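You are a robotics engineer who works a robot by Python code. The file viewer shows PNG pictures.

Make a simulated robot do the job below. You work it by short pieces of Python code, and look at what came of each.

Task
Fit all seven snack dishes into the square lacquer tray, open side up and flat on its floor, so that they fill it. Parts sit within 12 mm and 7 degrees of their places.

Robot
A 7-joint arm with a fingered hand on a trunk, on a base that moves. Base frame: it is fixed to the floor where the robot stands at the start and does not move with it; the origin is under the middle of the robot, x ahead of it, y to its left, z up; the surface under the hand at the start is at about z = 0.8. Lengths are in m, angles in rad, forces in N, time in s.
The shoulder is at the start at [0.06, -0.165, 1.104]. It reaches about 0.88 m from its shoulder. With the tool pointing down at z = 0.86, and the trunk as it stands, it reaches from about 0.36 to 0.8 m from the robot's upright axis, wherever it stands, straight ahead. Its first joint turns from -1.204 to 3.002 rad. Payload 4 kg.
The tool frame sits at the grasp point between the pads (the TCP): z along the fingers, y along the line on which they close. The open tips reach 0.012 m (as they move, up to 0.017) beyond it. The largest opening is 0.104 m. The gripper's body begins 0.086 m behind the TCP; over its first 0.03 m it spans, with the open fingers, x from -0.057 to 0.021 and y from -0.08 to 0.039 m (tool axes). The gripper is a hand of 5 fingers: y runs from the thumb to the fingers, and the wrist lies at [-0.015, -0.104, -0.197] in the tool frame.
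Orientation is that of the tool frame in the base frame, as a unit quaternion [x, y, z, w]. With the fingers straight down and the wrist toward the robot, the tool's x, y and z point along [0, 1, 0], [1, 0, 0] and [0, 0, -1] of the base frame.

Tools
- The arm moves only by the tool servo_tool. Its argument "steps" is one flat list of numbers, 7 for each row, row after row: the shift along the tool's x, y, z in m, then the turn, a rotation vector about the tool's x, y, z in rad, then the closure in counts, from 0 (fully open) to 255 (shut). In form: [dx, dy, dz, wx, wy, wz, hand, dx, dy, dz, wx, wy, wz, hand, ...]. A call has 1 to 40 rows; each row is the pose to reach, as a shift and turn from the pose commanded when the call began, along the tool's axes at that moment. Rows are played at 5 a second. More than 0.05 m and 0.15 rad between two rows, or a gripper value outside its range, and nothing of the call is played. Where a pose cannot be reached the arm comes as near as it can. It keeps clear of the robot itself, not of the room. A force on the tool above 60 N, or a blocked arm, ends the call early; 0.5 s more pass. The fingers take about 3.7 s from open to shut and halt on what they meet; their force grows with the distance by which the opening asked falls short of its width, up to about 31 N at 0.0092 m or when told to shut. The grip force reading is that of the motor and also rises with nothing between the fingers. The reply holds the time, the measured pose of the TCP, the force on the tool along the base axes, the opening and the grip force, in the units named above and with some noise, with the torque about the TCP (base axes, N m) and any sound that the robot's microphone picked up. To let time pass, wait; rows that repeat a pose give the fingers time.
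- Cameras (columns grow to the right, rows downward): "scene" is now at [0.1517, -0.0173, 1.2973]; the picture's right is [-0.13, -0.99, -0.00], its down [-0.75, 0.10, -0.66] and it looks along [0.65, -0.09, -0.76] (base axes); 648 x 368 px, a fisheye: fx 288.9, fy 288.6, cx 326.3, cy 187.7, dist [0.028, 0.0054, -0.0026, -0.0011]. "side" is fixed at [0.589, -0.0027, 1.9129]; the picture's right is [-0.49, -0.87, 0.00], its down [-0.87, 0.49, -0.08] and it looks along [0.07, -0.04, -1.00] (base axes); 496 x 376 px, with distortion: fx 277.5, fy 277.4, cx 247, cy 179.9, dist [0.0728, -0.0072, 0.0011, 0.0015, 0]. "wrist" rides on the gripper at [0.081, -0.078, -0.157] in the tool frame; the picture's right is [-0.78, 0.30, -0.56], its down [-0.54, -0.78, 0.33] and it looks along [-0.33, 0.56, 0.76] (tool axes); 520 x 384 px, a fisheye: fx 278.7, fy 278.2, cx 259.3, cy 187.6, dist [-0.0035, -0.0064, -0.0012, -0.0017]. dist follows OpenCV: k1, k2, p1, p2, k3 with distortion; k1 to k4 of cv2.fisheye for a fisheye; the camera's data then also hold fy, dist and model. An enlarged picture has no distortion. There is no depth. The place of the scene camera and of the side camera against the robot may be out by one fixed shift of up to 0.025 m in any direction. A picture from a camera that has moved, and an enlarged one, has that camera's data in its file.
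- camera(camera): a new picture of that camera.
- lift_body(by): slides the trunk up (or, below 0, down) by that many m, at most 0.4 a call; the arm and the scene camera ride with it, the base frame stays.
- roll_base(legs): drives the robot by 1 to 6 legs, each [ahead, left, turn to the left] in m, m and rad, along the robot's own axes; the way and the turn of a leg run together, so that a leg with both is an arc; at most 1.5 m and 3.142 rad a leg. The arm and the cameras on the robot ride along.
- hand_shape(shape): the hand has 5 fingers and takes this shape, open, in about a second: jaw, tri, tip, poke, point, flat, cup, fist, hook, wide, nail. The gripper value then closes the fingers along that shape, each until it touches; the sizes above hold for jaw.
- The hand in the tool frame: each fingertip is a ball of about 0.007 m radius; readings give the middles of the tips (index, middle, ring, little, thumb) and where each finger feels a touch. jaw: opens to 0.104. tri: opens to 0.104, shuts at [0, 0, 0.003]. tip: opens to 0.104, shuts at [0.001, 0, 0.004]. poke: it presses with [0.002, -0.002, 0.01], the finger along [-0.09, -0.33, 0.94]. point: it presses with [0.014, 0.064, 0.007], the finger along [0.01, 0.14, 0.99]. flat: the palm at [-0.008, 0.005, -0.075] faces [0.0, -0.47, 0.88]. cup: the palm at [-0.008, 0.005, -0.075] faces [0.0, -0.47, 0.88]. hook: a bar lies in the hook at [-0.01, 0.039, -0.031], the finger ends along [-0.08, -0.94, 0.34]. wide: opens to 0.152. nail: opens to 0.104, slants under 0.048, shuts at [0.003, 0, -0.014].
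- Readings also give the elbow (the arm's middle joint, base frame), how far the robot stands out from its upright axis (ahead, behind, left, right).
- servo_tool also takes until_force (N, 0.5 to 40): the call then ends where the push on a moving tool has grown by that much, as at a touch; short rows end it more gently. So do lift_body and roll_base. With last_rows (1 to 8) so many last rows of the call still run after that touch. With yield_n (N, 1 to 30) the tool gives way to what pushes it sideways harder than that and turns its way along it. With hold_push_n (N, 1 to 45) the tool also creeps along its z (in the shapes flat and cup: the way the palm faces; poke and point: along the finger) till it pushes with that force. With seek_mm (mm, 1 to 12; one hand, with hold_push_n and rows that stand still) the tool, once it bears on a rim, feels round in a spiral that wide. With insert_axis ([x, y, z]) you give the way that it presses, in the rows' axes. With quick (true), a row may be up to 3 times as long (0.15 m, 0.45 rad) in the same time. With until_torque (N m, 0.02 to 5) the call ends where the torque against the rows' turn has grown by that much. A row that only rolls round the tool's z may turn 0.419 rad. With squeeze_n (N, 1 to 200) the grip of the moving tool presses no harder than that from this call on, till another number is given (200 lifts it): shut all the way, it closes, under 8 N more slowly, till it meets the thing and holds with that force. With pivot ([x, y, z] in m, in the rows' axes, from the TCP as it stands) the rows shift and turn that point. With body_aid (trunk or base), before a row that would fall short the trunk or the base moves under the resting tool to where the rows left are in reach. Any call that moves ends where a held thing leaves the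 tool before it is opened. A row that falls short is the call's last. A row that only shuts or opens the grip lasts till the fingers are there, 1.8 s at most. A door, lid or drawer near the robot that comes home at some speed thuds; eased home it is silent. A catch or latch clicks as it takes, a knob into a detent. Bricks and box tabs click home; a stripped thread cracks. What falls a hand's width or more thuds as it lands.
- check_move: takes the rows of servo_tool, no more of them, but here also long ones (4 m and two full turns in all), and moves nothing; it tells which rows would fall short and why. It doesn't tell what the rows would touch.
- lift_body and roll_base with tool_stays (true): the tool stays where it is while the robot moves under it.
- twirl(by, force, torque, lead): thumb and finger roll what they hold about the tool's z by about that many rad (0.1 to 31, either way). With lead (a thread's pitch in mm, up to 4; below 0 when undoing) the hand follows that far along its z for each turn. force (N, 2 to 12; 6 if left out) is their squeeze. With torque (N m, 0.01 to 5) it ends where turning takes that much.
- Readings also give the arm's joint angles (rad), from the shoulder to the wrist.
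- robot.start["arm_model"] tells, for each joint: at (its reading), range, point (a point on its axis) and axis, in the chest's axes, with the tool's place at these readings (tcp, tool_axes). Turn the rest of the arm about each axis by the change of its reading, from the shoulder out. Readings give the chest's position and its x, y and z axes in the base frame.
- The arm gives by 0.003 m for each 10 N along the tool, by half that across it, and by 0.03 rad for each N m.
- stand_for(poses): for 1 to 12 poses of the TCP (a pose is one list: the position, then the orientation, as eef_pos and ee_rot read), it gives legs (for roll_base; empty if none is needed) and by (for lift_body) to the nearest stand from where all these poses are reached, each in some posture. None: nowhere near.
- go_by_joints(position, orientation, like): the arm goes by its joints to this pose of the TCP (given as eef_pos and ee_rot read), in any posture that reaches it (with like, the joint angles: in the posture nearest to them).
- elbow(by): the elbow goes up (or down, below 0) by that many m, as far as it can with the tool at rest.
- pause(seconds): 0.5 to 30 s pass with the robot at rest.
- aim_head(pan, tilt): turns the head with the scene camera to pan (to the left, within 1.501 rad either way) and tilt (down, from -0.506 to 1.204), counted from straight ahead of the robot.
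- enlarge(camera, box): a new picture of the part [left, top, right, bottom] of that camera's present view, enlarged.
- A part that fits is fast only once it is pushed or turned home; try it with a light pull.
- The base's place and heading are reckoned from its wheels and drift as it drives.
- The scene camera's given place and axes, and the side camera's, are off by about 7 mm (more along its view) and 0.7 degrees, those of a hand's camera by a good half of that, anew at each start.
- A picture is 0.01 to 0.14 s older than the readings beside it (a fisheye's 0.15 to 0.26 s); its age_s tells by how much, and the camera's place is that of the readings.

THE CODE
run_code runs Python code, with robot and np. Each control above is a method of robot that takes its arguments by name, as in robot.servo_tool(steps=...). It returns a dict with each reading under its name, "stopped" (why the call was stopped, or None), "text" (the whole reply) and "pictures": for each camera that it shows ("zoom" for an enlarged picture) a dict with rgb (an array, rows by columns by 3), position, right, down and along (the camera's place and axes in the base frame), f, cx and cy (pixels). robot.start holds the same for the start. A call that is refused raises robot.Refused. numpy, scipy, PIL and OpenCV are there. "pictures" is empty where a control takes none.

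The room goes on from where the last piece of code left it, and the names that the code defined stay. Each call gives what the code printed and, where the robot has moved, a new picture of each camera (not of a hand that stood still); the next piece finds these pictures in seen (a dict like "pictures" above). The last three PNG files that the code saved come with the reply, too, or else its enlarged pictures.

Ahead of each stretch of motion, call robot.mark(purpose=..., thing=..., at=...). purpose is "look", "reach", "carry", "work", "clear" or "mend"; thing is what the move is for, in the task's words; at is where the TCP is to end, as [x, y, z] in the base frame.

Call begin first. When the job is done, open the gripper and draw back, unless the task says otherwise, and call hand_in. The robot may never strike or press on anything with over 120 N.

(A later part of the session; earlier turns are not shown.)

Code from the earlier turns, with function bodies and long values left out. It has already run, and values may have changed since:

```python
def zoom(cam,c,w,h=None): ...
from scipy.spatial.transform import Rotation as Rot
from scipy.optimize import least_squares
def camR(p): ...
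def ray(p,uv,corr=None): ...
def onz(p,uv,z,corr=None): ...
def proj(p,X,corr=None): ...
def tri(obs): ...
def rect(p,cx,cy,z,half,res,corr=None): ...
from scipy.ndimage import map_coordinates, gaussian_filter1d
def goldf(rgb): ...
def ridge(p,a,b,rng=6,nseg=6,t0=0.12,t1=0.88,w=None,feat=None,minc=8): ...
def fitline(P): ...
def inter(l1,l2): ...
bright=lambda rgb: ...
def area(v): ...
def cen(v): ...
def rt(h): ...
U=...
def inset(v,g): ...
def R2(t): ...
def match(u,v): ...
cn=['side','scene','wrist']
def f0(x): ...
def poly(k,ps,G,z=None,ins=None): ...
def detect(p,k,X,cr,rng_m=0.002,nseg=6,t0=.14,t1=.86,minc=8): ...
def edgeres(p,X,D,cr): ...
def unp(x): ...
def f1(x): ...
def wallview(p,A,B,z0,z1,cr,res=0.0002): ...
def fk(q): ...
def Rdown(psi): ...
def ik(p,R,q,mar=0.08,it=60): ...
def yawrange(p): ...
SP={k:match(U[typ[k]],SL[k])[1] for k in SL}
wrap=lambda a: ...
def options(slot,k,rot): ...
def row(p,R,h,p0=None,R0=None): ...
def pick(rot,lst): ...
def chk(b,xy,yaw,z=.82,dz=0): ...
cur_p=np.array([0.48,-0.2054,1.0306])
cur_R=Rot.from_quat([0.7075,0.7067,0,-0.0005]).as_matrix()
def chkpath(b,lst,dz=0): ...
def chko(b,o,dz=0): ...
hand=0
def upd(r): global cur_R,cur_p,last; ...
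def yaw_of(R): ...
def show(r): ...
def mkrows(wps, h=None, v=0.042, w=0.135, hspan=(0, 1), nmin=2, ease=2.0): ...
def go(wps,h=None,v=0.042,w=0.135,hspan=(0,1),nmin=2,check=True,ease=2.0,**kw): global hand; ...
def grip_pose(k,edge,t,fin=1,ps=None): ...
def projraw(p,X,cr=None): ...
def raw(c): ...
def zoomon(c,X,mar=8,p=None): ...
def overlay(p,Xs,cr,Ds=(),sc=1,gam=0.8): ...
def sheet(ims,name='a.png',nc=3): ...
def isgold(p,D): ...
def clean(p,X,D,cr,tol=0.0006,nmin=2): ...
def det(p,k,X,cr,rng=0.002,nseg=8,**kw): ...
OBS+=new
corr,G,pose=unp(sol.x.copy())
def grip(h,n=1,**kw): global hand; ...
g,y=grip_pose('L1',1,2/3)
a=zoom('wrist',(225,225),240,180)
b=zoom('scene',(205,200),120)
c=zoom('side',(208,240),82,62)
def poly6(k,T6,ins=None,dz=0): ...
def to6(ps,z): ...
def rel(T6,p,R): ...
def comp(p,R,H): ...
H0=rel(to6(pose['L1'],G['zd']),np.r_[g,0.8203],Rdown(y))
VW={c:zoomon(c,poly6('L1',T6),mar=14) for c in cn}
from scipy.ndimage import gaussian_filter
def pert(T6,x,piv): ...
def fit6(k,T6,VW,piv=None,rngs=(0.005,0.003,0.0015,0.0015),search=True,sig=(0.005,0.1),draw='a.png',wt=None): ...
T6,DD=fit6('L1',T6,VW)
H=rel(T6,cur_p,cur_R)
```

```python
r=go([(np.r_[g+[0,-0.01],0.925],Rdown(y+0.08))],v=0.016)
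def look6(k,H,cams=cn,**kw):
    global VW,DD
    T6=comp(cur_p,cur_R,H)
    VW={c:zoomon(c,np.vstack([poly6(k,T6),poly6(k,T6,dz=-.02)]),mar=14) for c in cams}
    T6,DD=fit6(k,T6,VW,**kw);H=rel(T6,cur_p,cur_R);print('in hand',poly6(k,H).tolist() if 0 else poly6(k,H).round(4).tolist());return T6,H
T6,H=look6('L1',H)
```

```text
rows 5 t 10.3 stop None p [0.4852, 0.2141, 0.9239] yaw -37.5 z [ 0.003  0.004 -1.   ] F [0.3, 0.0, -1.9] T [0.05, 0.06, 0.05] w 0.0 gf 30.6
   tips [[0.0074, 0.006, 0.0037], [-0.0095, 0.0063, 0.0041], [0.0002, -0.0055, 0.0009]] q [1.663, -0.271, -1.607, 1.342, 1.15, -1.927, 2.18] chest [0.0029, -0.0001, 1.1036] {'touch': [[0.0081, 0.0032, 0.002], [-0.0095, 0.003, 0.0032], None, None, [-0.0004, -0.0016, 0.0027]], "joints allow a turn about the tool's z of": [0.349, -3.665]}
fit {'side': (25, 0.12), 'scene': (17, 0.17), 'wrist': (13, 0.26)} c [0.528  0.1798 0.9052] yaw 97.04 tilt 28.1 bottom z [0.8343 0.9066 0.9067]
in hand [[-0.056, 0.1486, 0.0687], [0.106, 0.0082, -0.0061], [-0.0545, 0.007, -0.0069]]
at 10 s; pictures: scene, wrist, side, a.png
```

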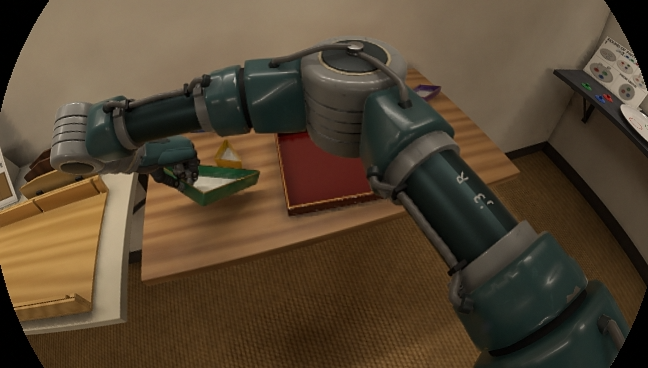

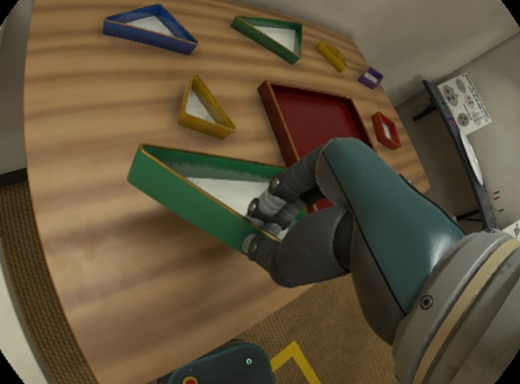

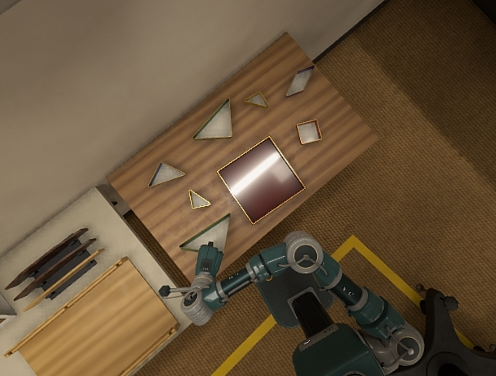

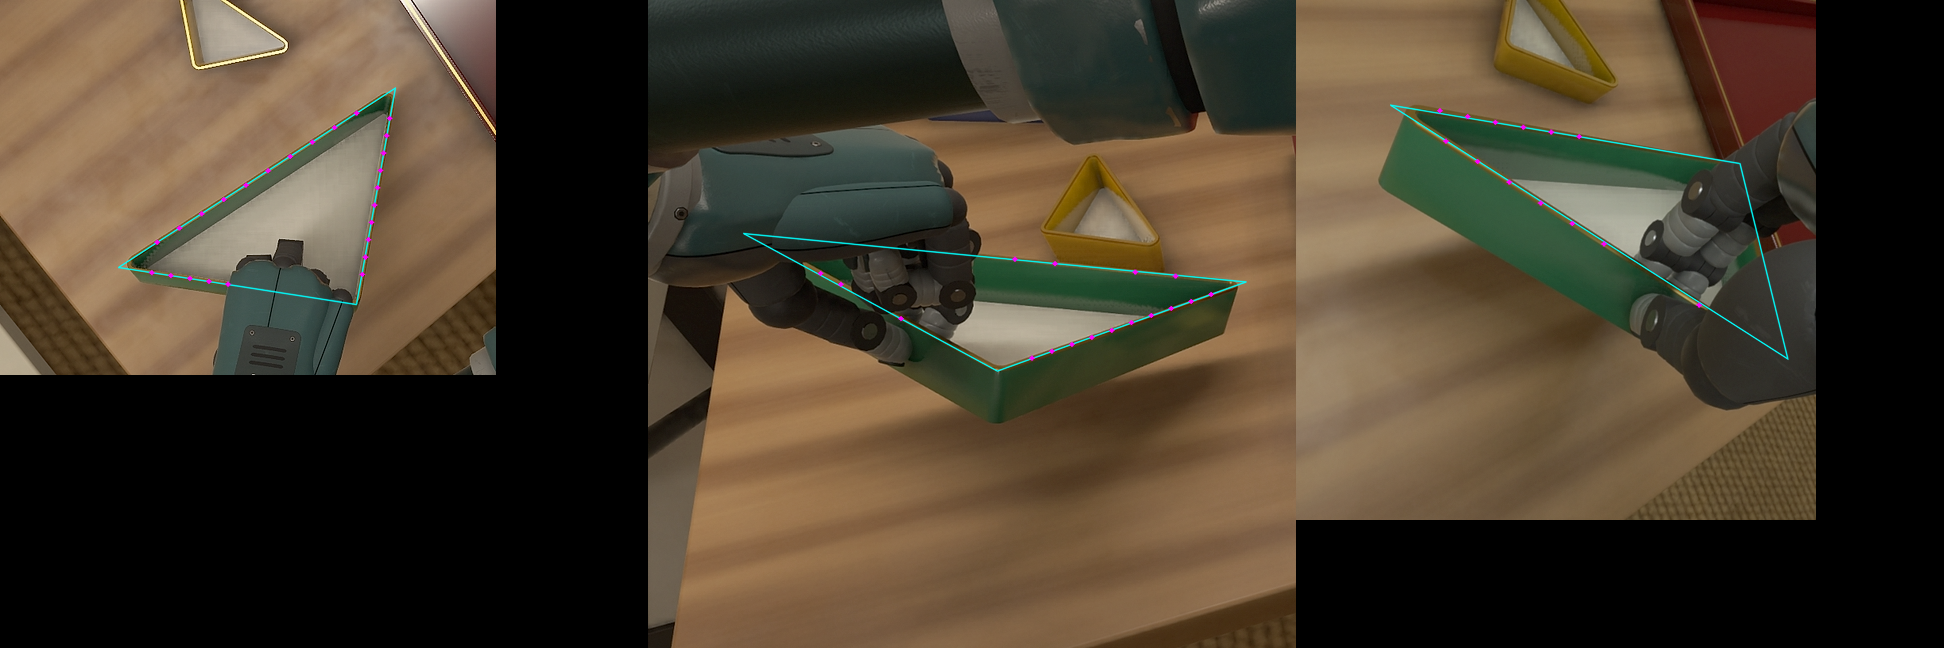

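```python
T6,H=look6('L1',H,draw=None);print(robot.camera(camera='side').get('time_s'))
ROT=1
def slotpose(slot,off=(0,0),dyaw=0):
    th=pose['tray'][2]+ROT*np.pi/2
    return np.r_[pose['tray'][:2]+R2(th)@(SP[slot][:2]*G['a']+np.array(off)/1000),th+SP[slot][2]+dyaw]
def flatH(H,piv=np.array([0,0,.003])):
    n=H[1][:,2];t=np.array([0,0,-1.]);ax=np.cross(n,t);ang=np.arctan2(np.linalg.norm(ax),n@t)
    return pert(H,np.r_[0,0,0,ax/np.linalg.norm(ax)*ang],piv)
def toolfor(H,ps,zrim):
    T=to6(ps,zrim);R=T[1]@H[1].T;return T[0]-R@H[0],R
pt,Rt=toolfor(flatH(H),slotpose('La',(-3,2)),G['zt']+0.006);print(pt,np.degrees(yaw_of(Rt)),poly6('L1',flatH(H)))
assert np.degrees(np.arccos(T6[1][2,2]))<32
yt=yaw_of(Rt);y0=yaw_of(cur_R)
r=go([(cur_p+0.25*(np.r_[pt[:2],cur_p[2]]-cur_p)+[0,0,0.018],Rdown(y0+.25*(yt-y0))),(cur_p+0.8*(np.r_[pt[:2],cur_p[2]]-cur_p)+[0,0,0.018],Rdown(y0+.8*(yt-y0))),(np.r_[pt[:2],0.928],Rt)],v=0.03,w=0.11,ease=3)
T6,H=look6('L1',H)
```

```text
fit {'side': (25, 0.13), 'scene': (17, 0.14), 'wrist': (15, 0.28)} c [0.528  0.1797 0.9052] yaw 97.04 tilt 28.2 bottom z [0.8343 0.9064 0.9068]
in hand [[-0.056, 0.1486, 0.0687], [0.106, 0.0082, -0.0059], [-0.0545, 0.0071, -0.007]]
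None
[ 0.5763 -0.048   0.8244] 50.69635230153702 [[-0.0559  0.1621 -0.009 ]
 [ 0.1059  0.0029 -0.009 ]
 [-0.0546  0.0016 -0.009 ]]
rows 16 t 14.6 stop None p [0.5745, -0.0455, 0.9301] yaw 50.4 z [-0.001 -0.004 -1.   ] F [0.4, -0.5, -2.9] T [-0.06, 0.04, 0.03] w 0.0 gf 30.8
   tips [[0.0074, 0.006, 0.0037], [-0.0095, 0.0063, 0.0041], [-0.0007, -0.0064, 0.0018]] q [1.604, 0.759, -1.543, 1.731, 1.529, -0.977, 0.113] chest [0.0038, -0.0035, 1.1032] {'touch': [[0.0084, 0.0023, 0.0016], [-0.0093, 0.002, 0.0016], None, None, [-0.0006, -0.0018, 0.0032]], "joints allow a turn about the tool's z of": [3.142, -2.618]}
fit {'side': (24, 0.17), 'scene': (15, 0.23), 'wrist': (16, 0.66)} c [ 0.6116 -0.0094  0.9127] yaw -174.87 tilt 28.3 bottom z [0.8394 0.9188 0.912 ]
in hand [[-0.0584, 0.1449, 0.0698], [0.1006, 0.0056, -0.0129], [-0.0597, 0.0032, -0.0056]]
at 15 s; pictures: scene, wrist, side, a.png
```

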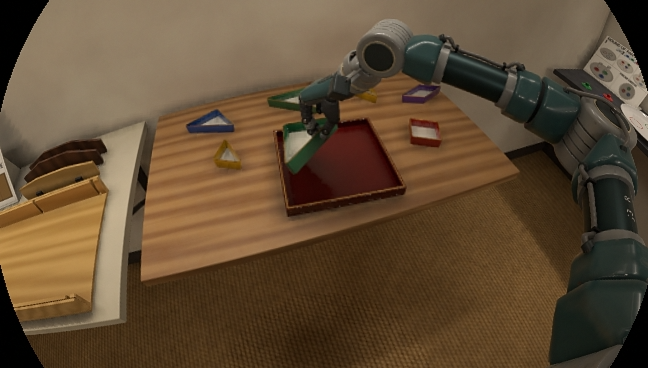

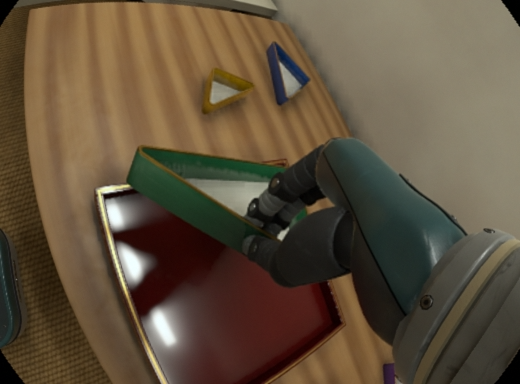

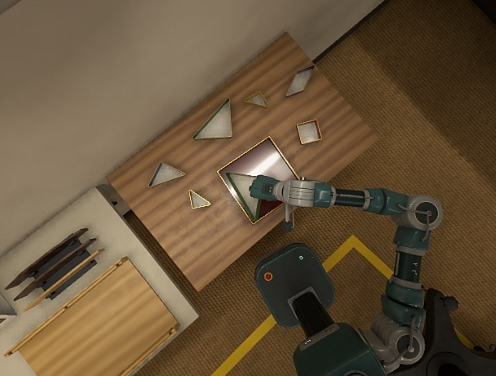

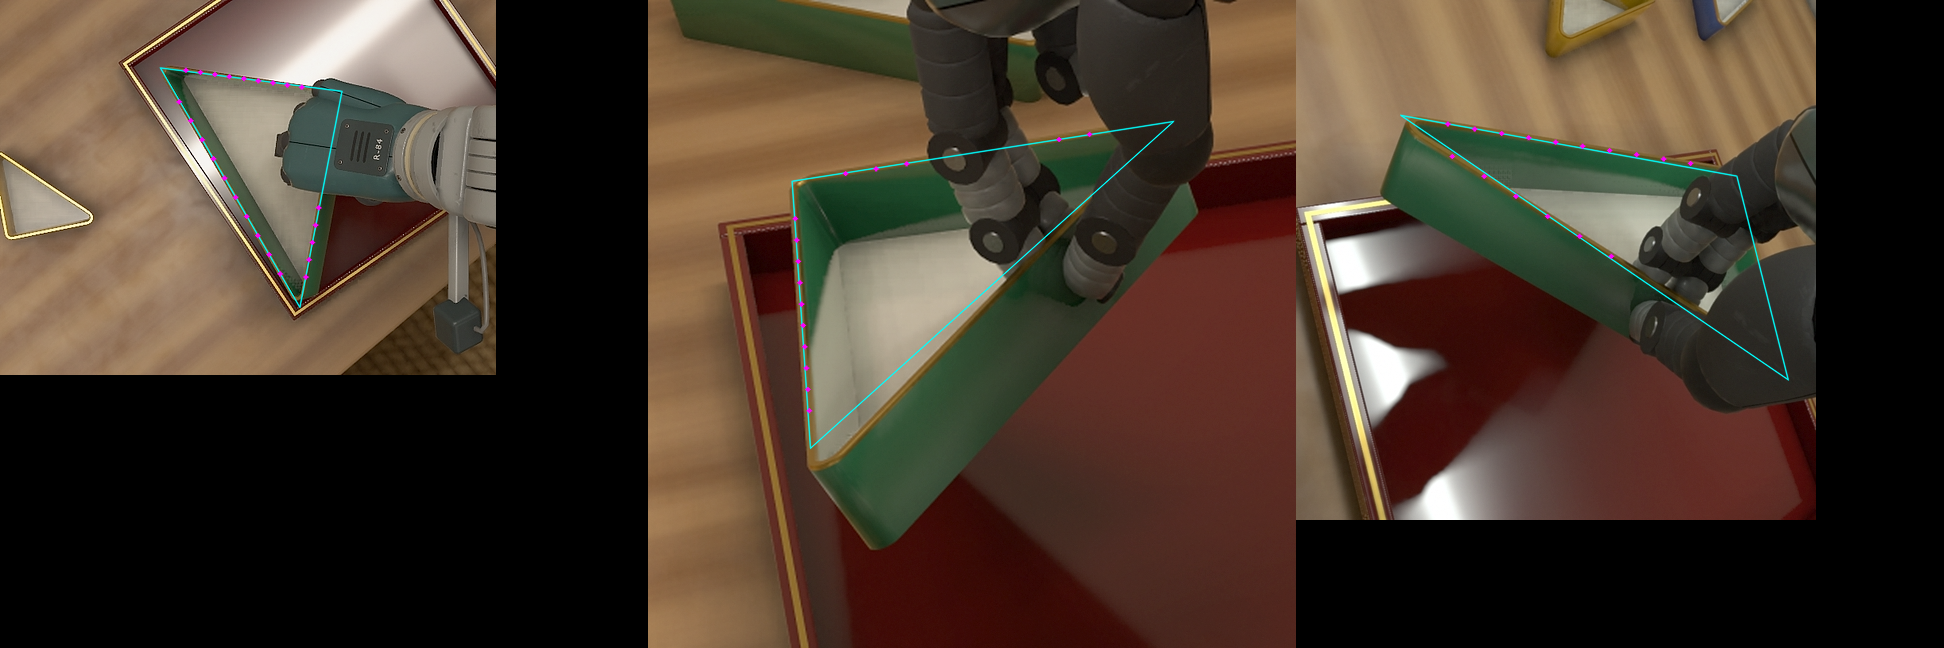

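```python
from scipy.sparse import lil_matrix
ST={k+'@0':pose[k].copy() for k in U}   # flat states on the table
FREE={}                                  # held states
SHOT={}
def shotid(c,p): return (c,)+tuple(np.round(p['position'],4))+tuple(np.round(p['along'],4))
OB=[dict(c=c,p={a:b for a,b in p.items() if a!='rgb'},k=k,s=k+'@0',D=D) for c,p,k,D in OBS]
state={k:k+'@0' for k in U}
G['fl']=0.005
def zof(s,g=None):
    g=g or G
    return g['zt'] if s.startswith('tray') else g['zd']+(0 if s.endswith('@0') else g['fl'])
def addob(c,p,k,s,D):
    if len(D): OB.append(dict(c=c,p={a:b for a,b in p.items() if a!='rgb'},k=k,s=s,D=D))
def BA(verbose=True,sp=0.0003,sr=0.0007):
    global corr,G
    gk=['a','g','tg','zd','zt','fl'];B={};x0=[]
    def add(n,v): B[n]=slice(len(x0),len(x0)+len(v));x0.extend(v)
    for c in cn:add(c,corr[c])
    add('G',[G[k] for k in gk])
    for o in OB:
        if o['s'] not in B: add(o['s'],ST[o['s']] if o['s'] in ST else np.zeros(6))
        o['sh']=shotid(o['c'],o['p']) if o['c']!='side' else None
        if o['sh'] and o['sh'] not in B: add(o['sh'],SHOT.get(o['sh'],np.zeros(6)))
    x=np.array(x0);n=len(x);sig=np.full(n,1.0);mu=x.copy()
    for c in cn: sig[B[c]]=[.0025]*3+[.005]*3 if c=='wrist' else [.015]*3+[.009]*3;mu[B[c]]=0
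    for s in B:
        if isinstance(s,tuple): sig[B[s]]=[sp]*3+[sr]*3;mu[B[s]]=0
    sig[B['G'].stop-1]=0.002;mu[B['G'].stop-1]=0.005
    def res(o,x):
        g=dict(zip(gk,x[B['G']]));cr=x[B[o['c']]]+(x[B[o['sh']]] if o['sh'] else 0)
        if o['s'] in ST: X=poly(o['k'],x[B[o['s']]],g,z=zof(o['s'],g))
        else:
            T=pert(FREE[o['s']],x[B[o['s']]],FREE[o['s']][0]);v=inset(U[o['k']]*g['a'],g['g']);X=np.c_[v,np.zeros(len(v))]@T[1].T+T[0]
        return edgeres(o['p'],X,o['D'],cr)/0.0003
    for it in range(12):
        A=np.diag(1/sig**2);b=-(x-mu)/sig**2
        for o in OB:
            idx=np.concatenate([np.arange(n)[B[s]] for s in (o['c'],'G',o['s'],o['sh']) if s]);r=res(o,x);J=np.zeros((len(r),len(idx)))
            for j,i in enumerate(idx):
                x[i]+=1e-6;J[:,j]=(res(o,x)-r)/1e-6;x[i]-=1e-6
            w=1/(1+(r/(6 if it<2 else 1.5))**2);A[np.ix_(idx,idx)]+=J.T@(J*w[:,None]);b[idx]-=J.T@(r*w)
        dx=np.linalg.solve(A,b);x+=dx
        if it>3 and np.abs(dx).max()<2e-5:break
    sd=np.sqrt(np.diag(np.linalg.inv(A)))
    corr={c:x[B[c]].copy() for c in cn};G=dict(zip(gk,[float(v) for v in x[B['G']]]))
    for s in B:
        if isinstance(s,tuple):SHOT[s]=x[B[s]].copy()
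        elif s in ST:ST[s]=x[B[s]].copy()
        elif s in FREE:FREE[s]=pert(FREE[s],x[B[s]],FREE[s][0])
    for k in state:
        if state[k] in ST: pose[k]=ST[state[k]]
    if verbose:
        for c in cn:print(c,corr[c],'sd',sd[B[c]])
        print({k:round(v,4) for k,v in G.items()},sd[B['G']],'tray',pose['tray'])
        for s in B:
            if isinstance(s,tuple):print('  shot',s[0],np.array(s[1:4]),(SHOT[s]*1000).round(2))
        print([(o['c'][:2],o['s'],round(float(np.median(np.abs(res(o,x))))*.3,2)) for o in OB])
def shoot(c,klist,rng=0.004,name='b.png',add=True):
    p0=raw(c);ims=[];out={}
    for k in klist:
        X=poly(k,pose[k],G,z=zof(state[k]));p=zoomon(c,X,p=p0);D=det(p,k,X,corr[c],rng,minc=5);out[k]=(p,D)
        if add: addob(c,p,k,state[k],D)
        ims.append(overlay(p,[X],corr[c],[D]))
    if name: sheet(ims,name)
    return out
_=shoot('wrist',['tray','M','S1']);_=shoot('scene',['tray','M','Q','P'],name='c.png')
BA()
```

```text
side [-0.0093  0.0138  0.0044 -0.0064  0.0073  0.001 ] sd [0.002  0.002  0.0028 0.0017 0.0018 0.0015]
scene [-0.0176  0.0186  0.0043 -0.0126  0.0036  0.0031] sd [0.001  0.0017 0.002  0.0007 0.0012 0.0013]
wrist [-0.0014  0.0016 -0.0025  0.0075  0.0008 -0.0017] sd [0.0014 0.001  0.0019 0.001  0.0008 0.0013]
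{'a': 0.2379, 'g': 0.002, 'tg': 0.2479, 'zd': 0.8262, 'zt': 0.826, 'fl': 0.005} [0.0007 0.0001 0.0004 0.0025 0.0025 0.002 ] tray [ 0.6187 -0.0805  0.0893]
  shot scene [ 0.1517 -0.0173  1.2973] [-0.04  0.14 -0.11 -0.01  0.23 -0.18]
  shot wrist [ 0.4024 -0.124   1.1887] [-0.04 -0.09 -0.13  0.74 -0.19 -0.16]
  shot wrist [0.4819 0.3328 1.0209] [-0.01  0.02  0.08 -0.14  0.08 -0.31]
  shot wrist [ 0.4639 -0.0531  1.0875] [ 0.03  0.09  0.01 -0.45  0.12  0.44]
  shot scene [ 0.153  -0.0164  1.2972] [ 0.03 -0.14  0.12 -0.06 -0.21  0.2 ]
[('si', 'L1@0', 0.11), ('si', 'L2@0', 0.13), ('si', 'M@0', 0.09), ('si', 'S1@0', 0.23), ('si', 'S2@0', 0.03), ('si', 'Q@0', 0.03), ('si', 'tray@0', 0.09), ('si', 'P@0', 0.06), ('sc', 'tray@0', 0.06), ('sc', 'L1@0', 0.12), ('sc', 'L2@0', 0.07), ('sc', 'M@0', 0.03), ('wr', 'tray@0', 0.04), ('wr', 'L2@0', 0.23), ('wr', 'L1@0', 0.1), ('wr', 'S1@0', 0.09), ('wr', 'tray@0', 0.07), ('wr', 'Q@0', 0.06), ('wr', 'tray@0', 0.09), ('wr', 'M@0', 0.06), ('wr', 'S1@0', 1.64), ('sc', 'tray@0', 0.06), ('sc', 'M@0', 0.05), ('sc', 'Q@0', 0.15), ('sc', 'P@0', 0.05)]
at 15 s; pictures: b.png, c.png
```

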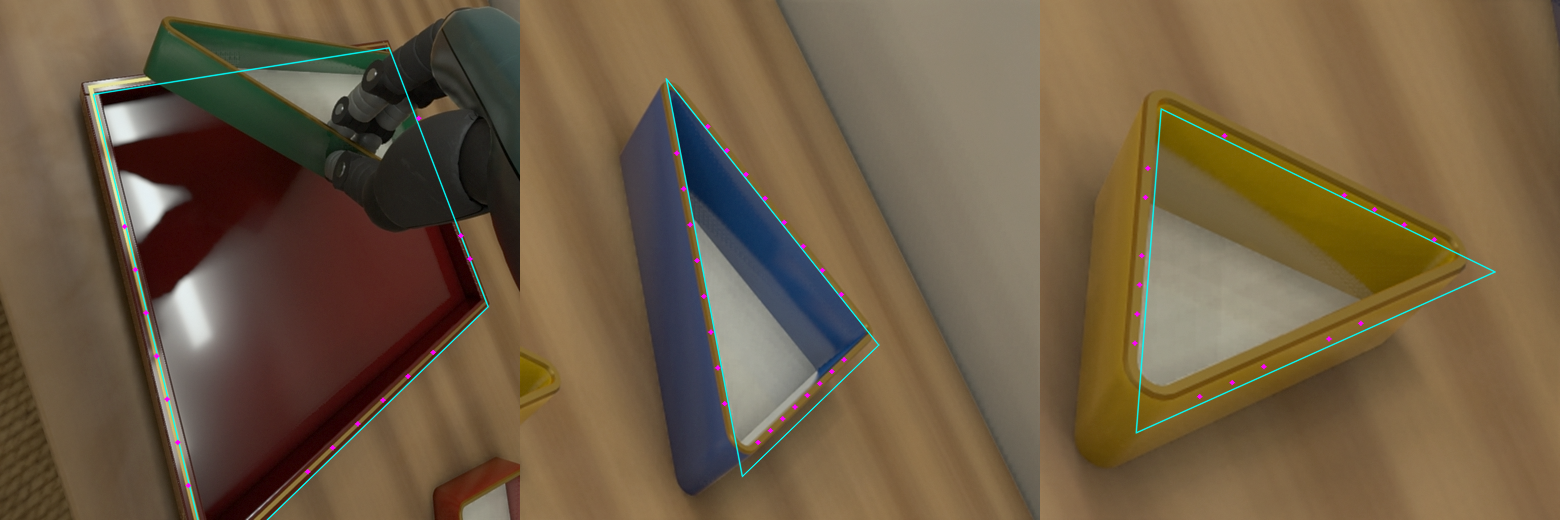

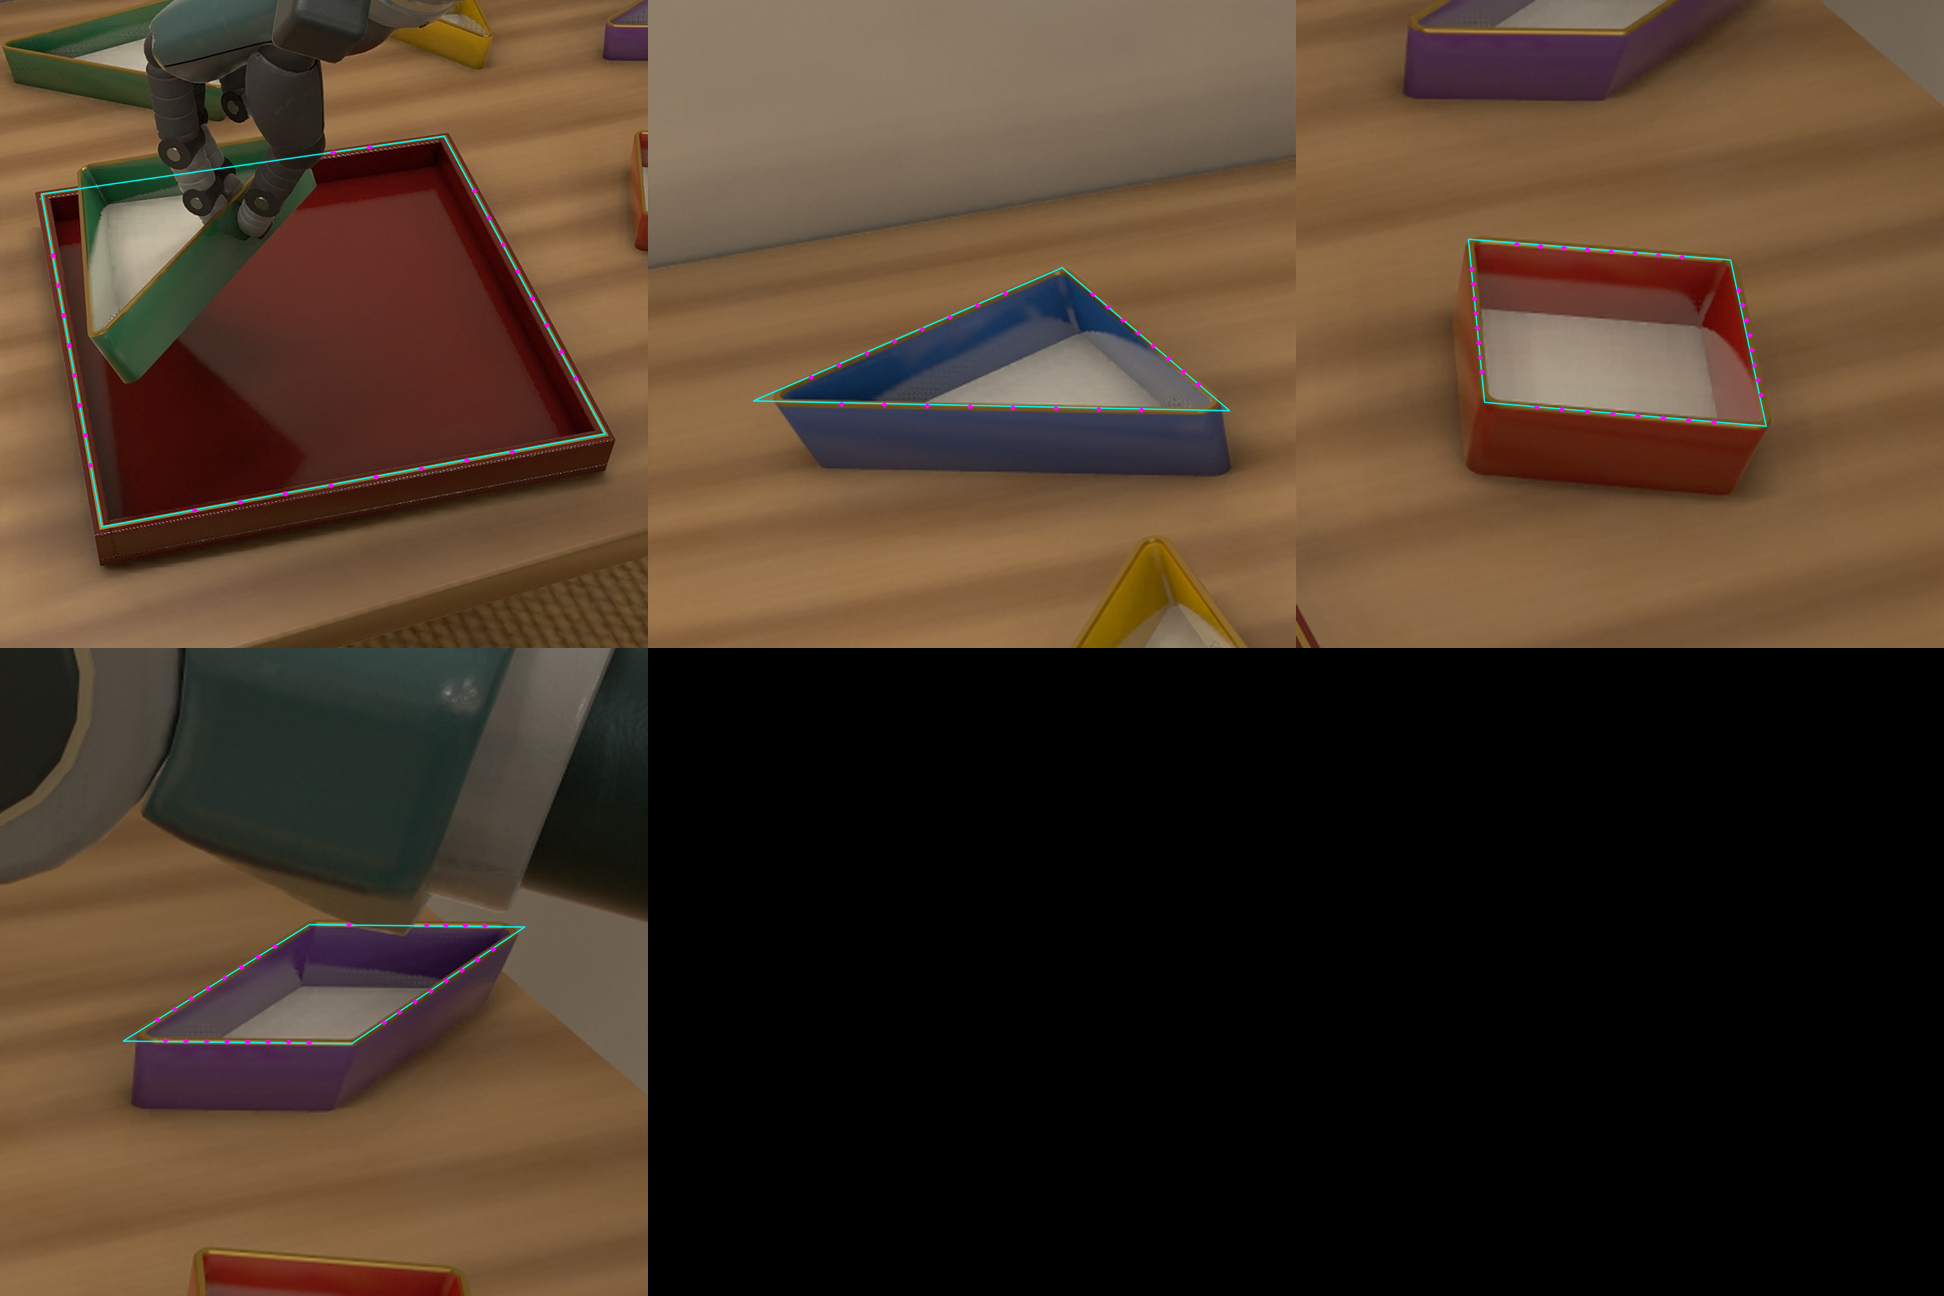

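```python
OB[:]=[o for o in OB if not(o['c']=='wrist' and o['k']=='S1')]
BA(False)
def from_pts(k,X):
    u=np.c_[inset(U[k]*G['a'],G['g']),np.zeros(len(X))];X=np.array(X)
    R=Rot.align_vectors(X-X.mean(0),u-u.mean(0))[0].as_matrix();return (X.mean(0)-R@u.mean(0),R)
H=from_pts('L1',[[-0.056, 0.1486, 0.0687], [0.106, 0.0082, -0.0059], [-0.0545, 0.0071, -0.007]])
T6,H=look6('L1',H,search=False)
FREE['L1h']=T6
for c in cn: addob(c,VW[c],'L1','L1h',DD[c])
BA()
# wrist camera mount in the tool frame, for a less noisy tool pose
MOUNT=[]
def logmount():
    pw=raw('wrist');MOUNT.append(np.r_[cur_R.T@(pw['position']-cur_p),Rot.from_matrix(cur_R.T@camR(pw)).as_rotvec()]);return pw
MOUNT+=[np.array([0.0807,-0.0771,-0.1575,-0.6769,0.6741,2.5057]),np.array([0.0813,-0.0775,-0.1584,-0.6743,0.6696,2.5077])]
_=logmount();print(np.array(MOUNT))
T6=FREE['L1h'];H=rel(T6,cur_p,cur_R)
def lay(X):
    th=pose['tray'][2]+ROT*np.pi/2;return ((X[:,:2]-pose['tray'][:2])@R2(th))*1000
print(lay(poly6('L1',T6,.0007)),lay(poly6('L1',T6,.0007,-.026)),lay(poly6('L1',comp(cur_p,cur_R,flatH(H)),.0007)),poly6('L1',flatH(H)),sep='\n')
```

```text
fit {'side': (24, 0.08), 'scene': (21, 0.17), 'wrist': (17, 0.2)} c [ 0.6084 -0.0079  0.9089] yaw -174.86 tilt 28.8 bottom z [0.837  0.9105 0.9115]
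in hand [[-0.0567, 0.1448, 0.0722], [0.1055, 0.0035, -0.0043], [-0.056, 0.0031, -0.0051]]
side [-0.0101  0.014   0.003  -0.0064  0.0079  0.0014] sd [0.0016 0.0018 0.0028 0.0016 0.0015 0.0015]
scene [-0.0183  0.0189  0.0035 -0.0127  0.0043  0.0034] sd [0.0009 0.0017 0.002  0.0007 0.0012 0.0013]
wrist [-0.0016  0.0021 -0.0028  0.0082  0.0006 -0.0009] sd [0.0014 0.001  0.0019 0.001  0.0008 0.0013]
{'a': 0.2377, 'g': 0.002, 'tg': 0.2481, 'zd': 0.826, 'zt': 0.826, 'fl': 0.005} [0.0007 0.0001 0.0004 0.0025 0.0025 0.002 ] tray [ 0.6184 -0.0802  0.0888]
  shot scene [ 0.1517 -0.0173  1.2973] [ 0.    0.18 -0.1   0.06  0.2  -0.26]
  shot wrist [ 0.4024 -0.124   1.1887] [ 0.   -0.12 -0.19  0.44 -0.29 -0.24]
  shot wrist [0.4819 0.3328 1.0209] [ 0.04 -0.01  0.01 -0.17 -0.14  0.09]
  shot wrist [ 0.4639 -0.0531  1.0875] [-0.07  0.16  0.14 -0.11  0.44  0.13]
  shot scene [ 0.153  -0.0164  1.2972] [-0.01 -0.18  0.11 -0.13 -0.17  0.28]
[('si', 'L1@0', 0.09), ('si', 'L2@0', 0.11), ('si', 'M@0', 0.04), ('si', 'S1@0', 0.02), ('si', 'S2@0', 0.04), ('si', 'Q@0', 0.03), ('si', 'tray@0', 0.06), ('si', 'P@0', 0.06), ('sc', 'tray@0', 0.06), ('sc', 'L1@0', 0.11), ('sc', 'L2@0', 0.07), ('sc', 'M@0', 0.04), ('wr', 'tray@0', 0.06), ('wr', 'L2@0', 0.23), ('wr', 'L1@0', 0.12), ('wr', 'tray@0', 0.03), ('wr', 'Q@0', 0.04), ('wr', 'tray@0', 0.04), ('wr', 'M@0', 0.04), ('sc', 'tray@0', 0.07), ('sc', 'M@0', 0.04), ('sc', 'Q@0', 0.18), ('sc', 'P@0', 0.06), ('si', 'L1h', 0.24), ('sc', 'L1h', 0.15), ('wr', 'L1h', 0.1)]
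[[ 0.0807 -0.0771 -0.1575 -0.6769  0.6741  2.5057]
 [ 0.0813 -0.0775 -0.1584 -0.6743  0.6696  2.5077]
 [ 0.0801 -0.077  -0.1572 -0.6751  0.6706  2.5087]]
[[ 102.3999 -104.4522]
 [ 116.8913  116.1022]
 [   0.2115   -1.5399]]
[[ 93.2476 -95.8176]
 [107.7391 124.7368]
 [ -8.9407   7.0947]]
[[ 114.2849 -115.5782]
 [ 114.082   118.7677]
 [  -2.9889    1.4926]]
[[-0.0565  0.1608 -0.0054]
 [ 0.1056  0.     -0.0054]
 [-0.0558 -0.0007 -0.0054]]
at 15 s; pictures: a.png
```

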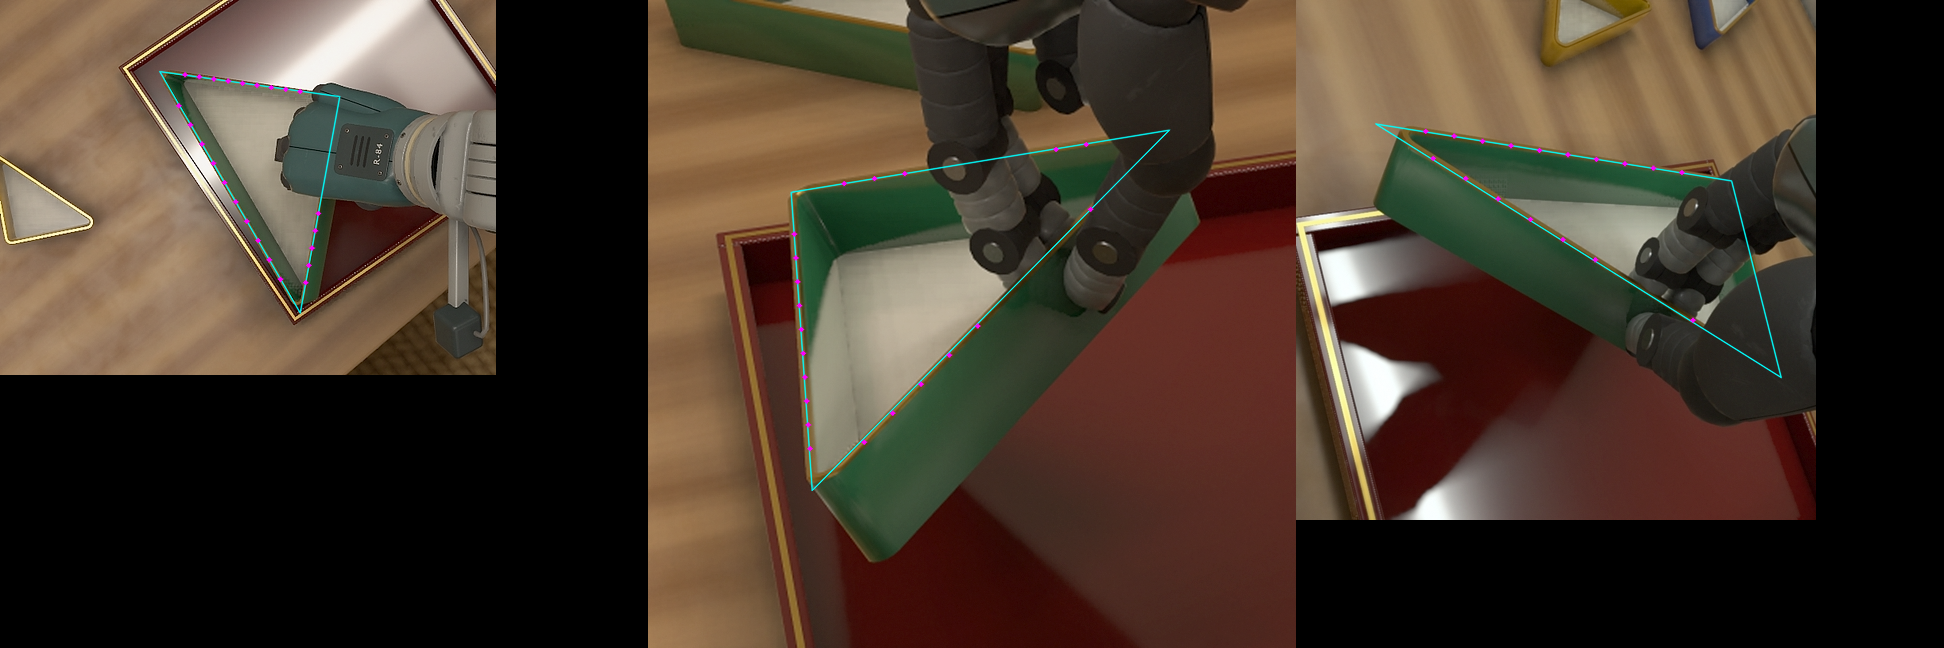

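```python
def refine():
    global cur_p,cur_R
    pw=logmount();m=np.mean(MOUNT,0);cur_R=camR(pw)@Rot.from_rotvec(m[3:]).as_matrix().T;cur_p=pw['position']-cur_R@m[:3]
Hf=flatH(H)
pt,Rt=toolfor(Hf,slotpose('La',(-2.5,0.5)),G['zt']+0.006);print(pt,np.degrees(yaw_of(Rt)))
r=go([(np.r_[pt[:2],0.829],Rt)],v=0.011,ease=2.5)
refine()
T6,H=look6('L1',Hf,search=False);print(lay(poly6('L1',T6,.0007)))
```

```text
[ 0.5754 -0.0439  0.8266] 50.32659243458378
rows 11 t 17.3 stop None p [0.576, -0.0465, 0.8295] yaw 50.6 z [-0.002  0.005 -1.   ] F [1.0, 0.1, -0.8] T [0.07, 0.0, -0.02] w 0.0 gf 31.0
   tips [[0.0083, 0.0031, 0.0031], [-0.0088, 0.0033, 0.0022], [-0.0012, -0.0078, 0.0016]] q [1.445, 0.754, -1.621, 1.703, 1.396, -0.801, 0.105] chest [0.0039, -0.0016, 1.1032] {'touch': [[0.0072, -0.0002, 0.0046], [-0.0089, -0.0016, 0.0018], None, None, [-0.0013, -0.0029, 0.0018]], "joints allow a turn about the tool's z of": [2.967, -2.793]}
fit {'side': (24, 0.11), 'scene': (19, 0.07), 'wrist': (18, 0.17)} c [ 0.6119 -0.0104  0.8344] yaw -178.71 tilt 1.8 bottom z [0.8089 0.8059 0.8105]
in hand [[-0.0671, 0.1544, -0.006], [0.1062, 0.0058, -0.0024], [-0.0547, -0.0066, -0.008]]
[[ 101.2462 -119.2087]
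 [ 116.7046  114.6058]
 [  -7.8905    5.4709]]
at 17 s; pictures: scene, wrist, side, a.png
```

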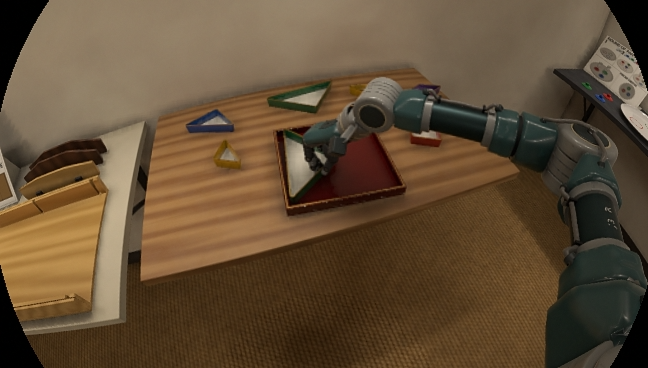

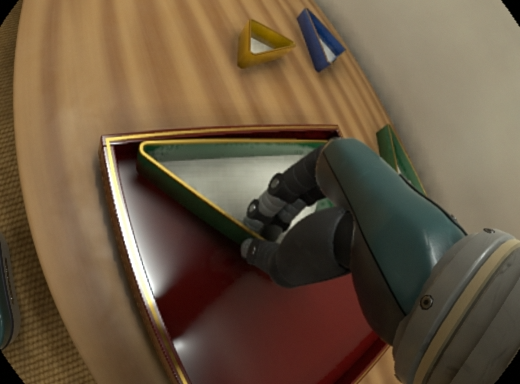

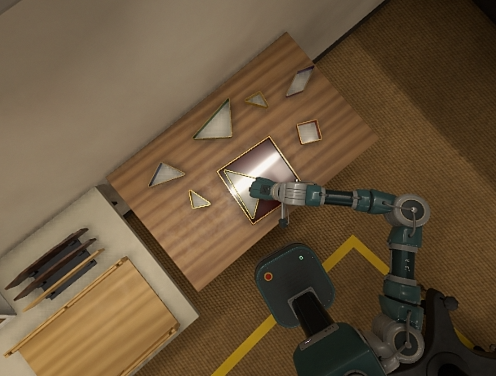

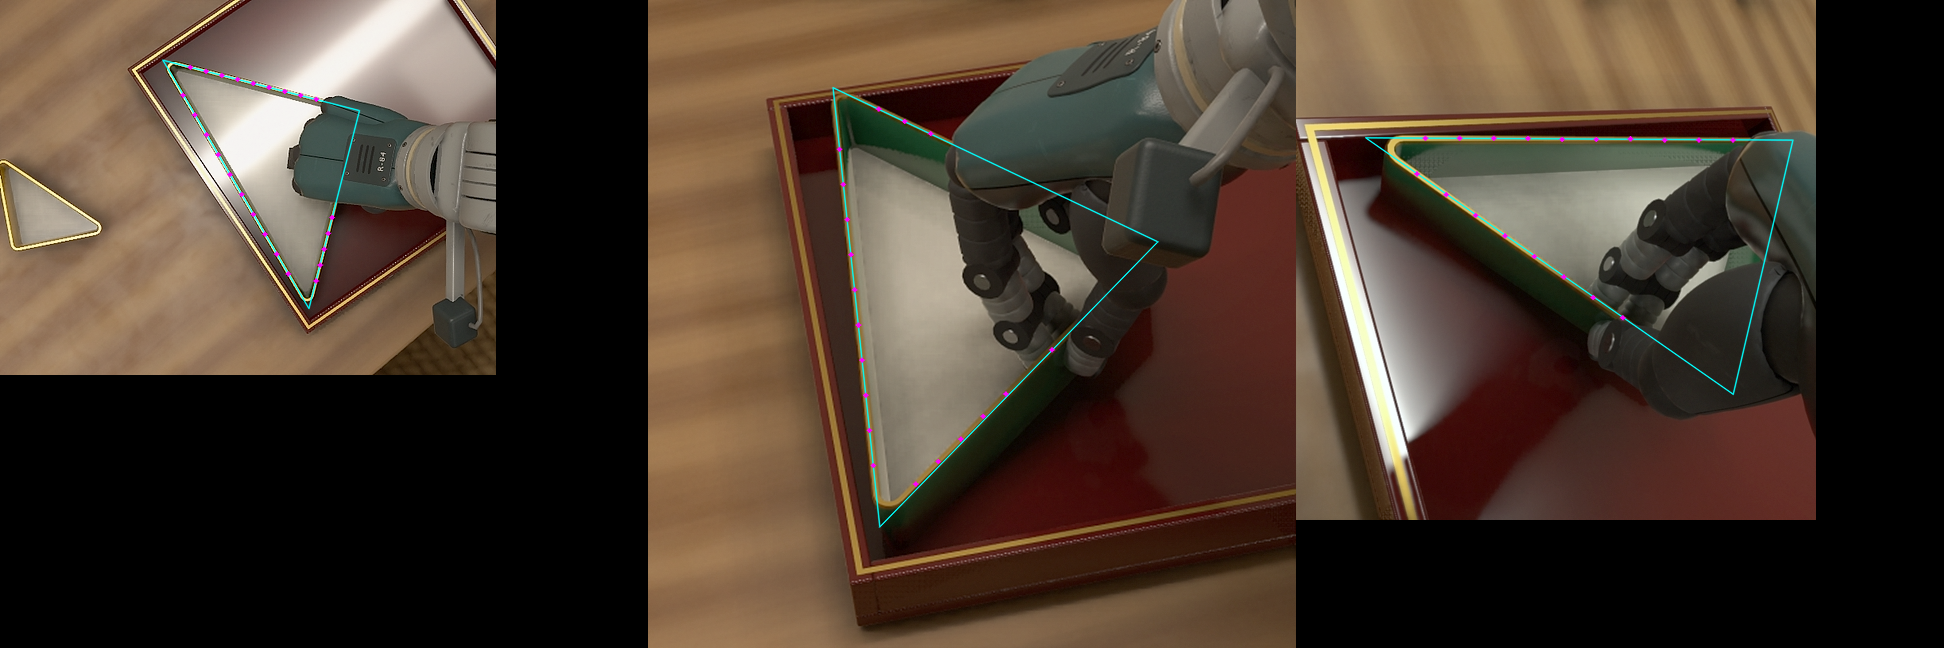

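```python
refine();print(cur_p,np.degrees(yaw_of(cur_R)),cur_R[:,2],np.array(MOUNT)[-2:]);MOUNT.pop()
T6,H=look6('L1',H,search=False,draw=None);print(lay(poly6('L1',T6,.0007)))
def fit3(k,ps,z,cams=('side',),rngs=(0.004,0.0015),draw=None):
    V_={c:zoomon(c,poly(k,ps,G,z=z),mar=8) for c in cams};ps0=ps.copy()
    for rg in rngs:
        D_={c:det(p,k,poly(k,ps,G,z=z),corr[c],rg,nseg=10,minc=5,t0=.1,t1=.9) for c,p in V_.items()}
        f=lambda x:np.concatenate([edgeres(V_[c],poly(k,x,G,z=z),D,corr[c])/.0003 for c,D in D_.items() if len(D)]+[(x-ps0)/[.01,.01,.1]])
        ps=least_squares(f,ps,loss='soft_l1' if rg>.002 else 'cauchy',x_scale=[.001,.001,.01]).x
    print(k,{c:(len(D),round(1000*float(np.median(np.abs(edgeres(V_[c],poly(k,ps,G,z=z),D,corr[c])))),2)) for c,D in D_.items() if len(D)},'moved mm',(1000*(ps-ps0)[:2]).round(1),'deg %.2f'%np.degrees(ps[2]-ps0[2]))
    if draw: sheet([overlay(V_[c],[poly(k,ps,G,z=z)],corr[c],[D_[c]]) for c in cams],draw)
    return ps,V_,D_
for c in cn: _=fit3('tray',pose['tray'],G['zt'],(c,))
X=poly6('L1',T6)
ims=[zoomon('scene',X[0]+np.array([[-.03,-.03,-.02],[.01,.03,0]]),mar=3)['rgb'],zoomon('wrist',X[1]+np.array([[-.01,-.03,-.03],[.03,.01,0]]),mar=3)['rgb'],zoomon('scene',X[1]+np.array([[-.01,-.03,-.03],[.03,.01,0]]),mar=3)['rgb'],zoomon('scene',cur_p+np.array([[-.02,-.04,-.02],[.02,.04,0.03]]),mar=3)['rgb']]
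sheet([(255*(i/255.)**.7).astype(np.uint8) for i in ims],nc=2)
```

```text
[ 0.5755 -0.0471  0.8288] 50.69328497849445 [-0.0021  0.0047 -1.    ] [[ 0.0807 -0.0783 -0.1568 -0.6755  0.6712  2.5057]
 [ 0.0807 -0.0775 -0.1575 -0.6754  0.6714  2.5069]]
fit {'side': (24, 0.08), 'scene': (19, 0.15), 'wrist': (18, 0.18)} c [ 0.612  -0.0103  0.8343] yaw -178.70 tilt 1.8 bottom z [0.8087 0.8059 0.8104]
in hand [[-0.0671, 0.1544, -0.0059], [0.1062, 0.0058, -0.0024], [-0.0547, -0.0065, -0.0079]]
[[ 101.3021 -119.2773]
 [ 116.7097  114.5422]
 [  -7.8639    5.3768]]
tray {'side': (32, 0.07)} moved mm [0.1 0. ] deg -0.01
tray {'scene': (32, 0.06)} moved mm [-0.2 -0. ] deg -0.01
tray {'wrist': (18, 0.04)} moved mm [-0.1 -0.5] deg 0.40
at 17 s; pictures: a.png
```

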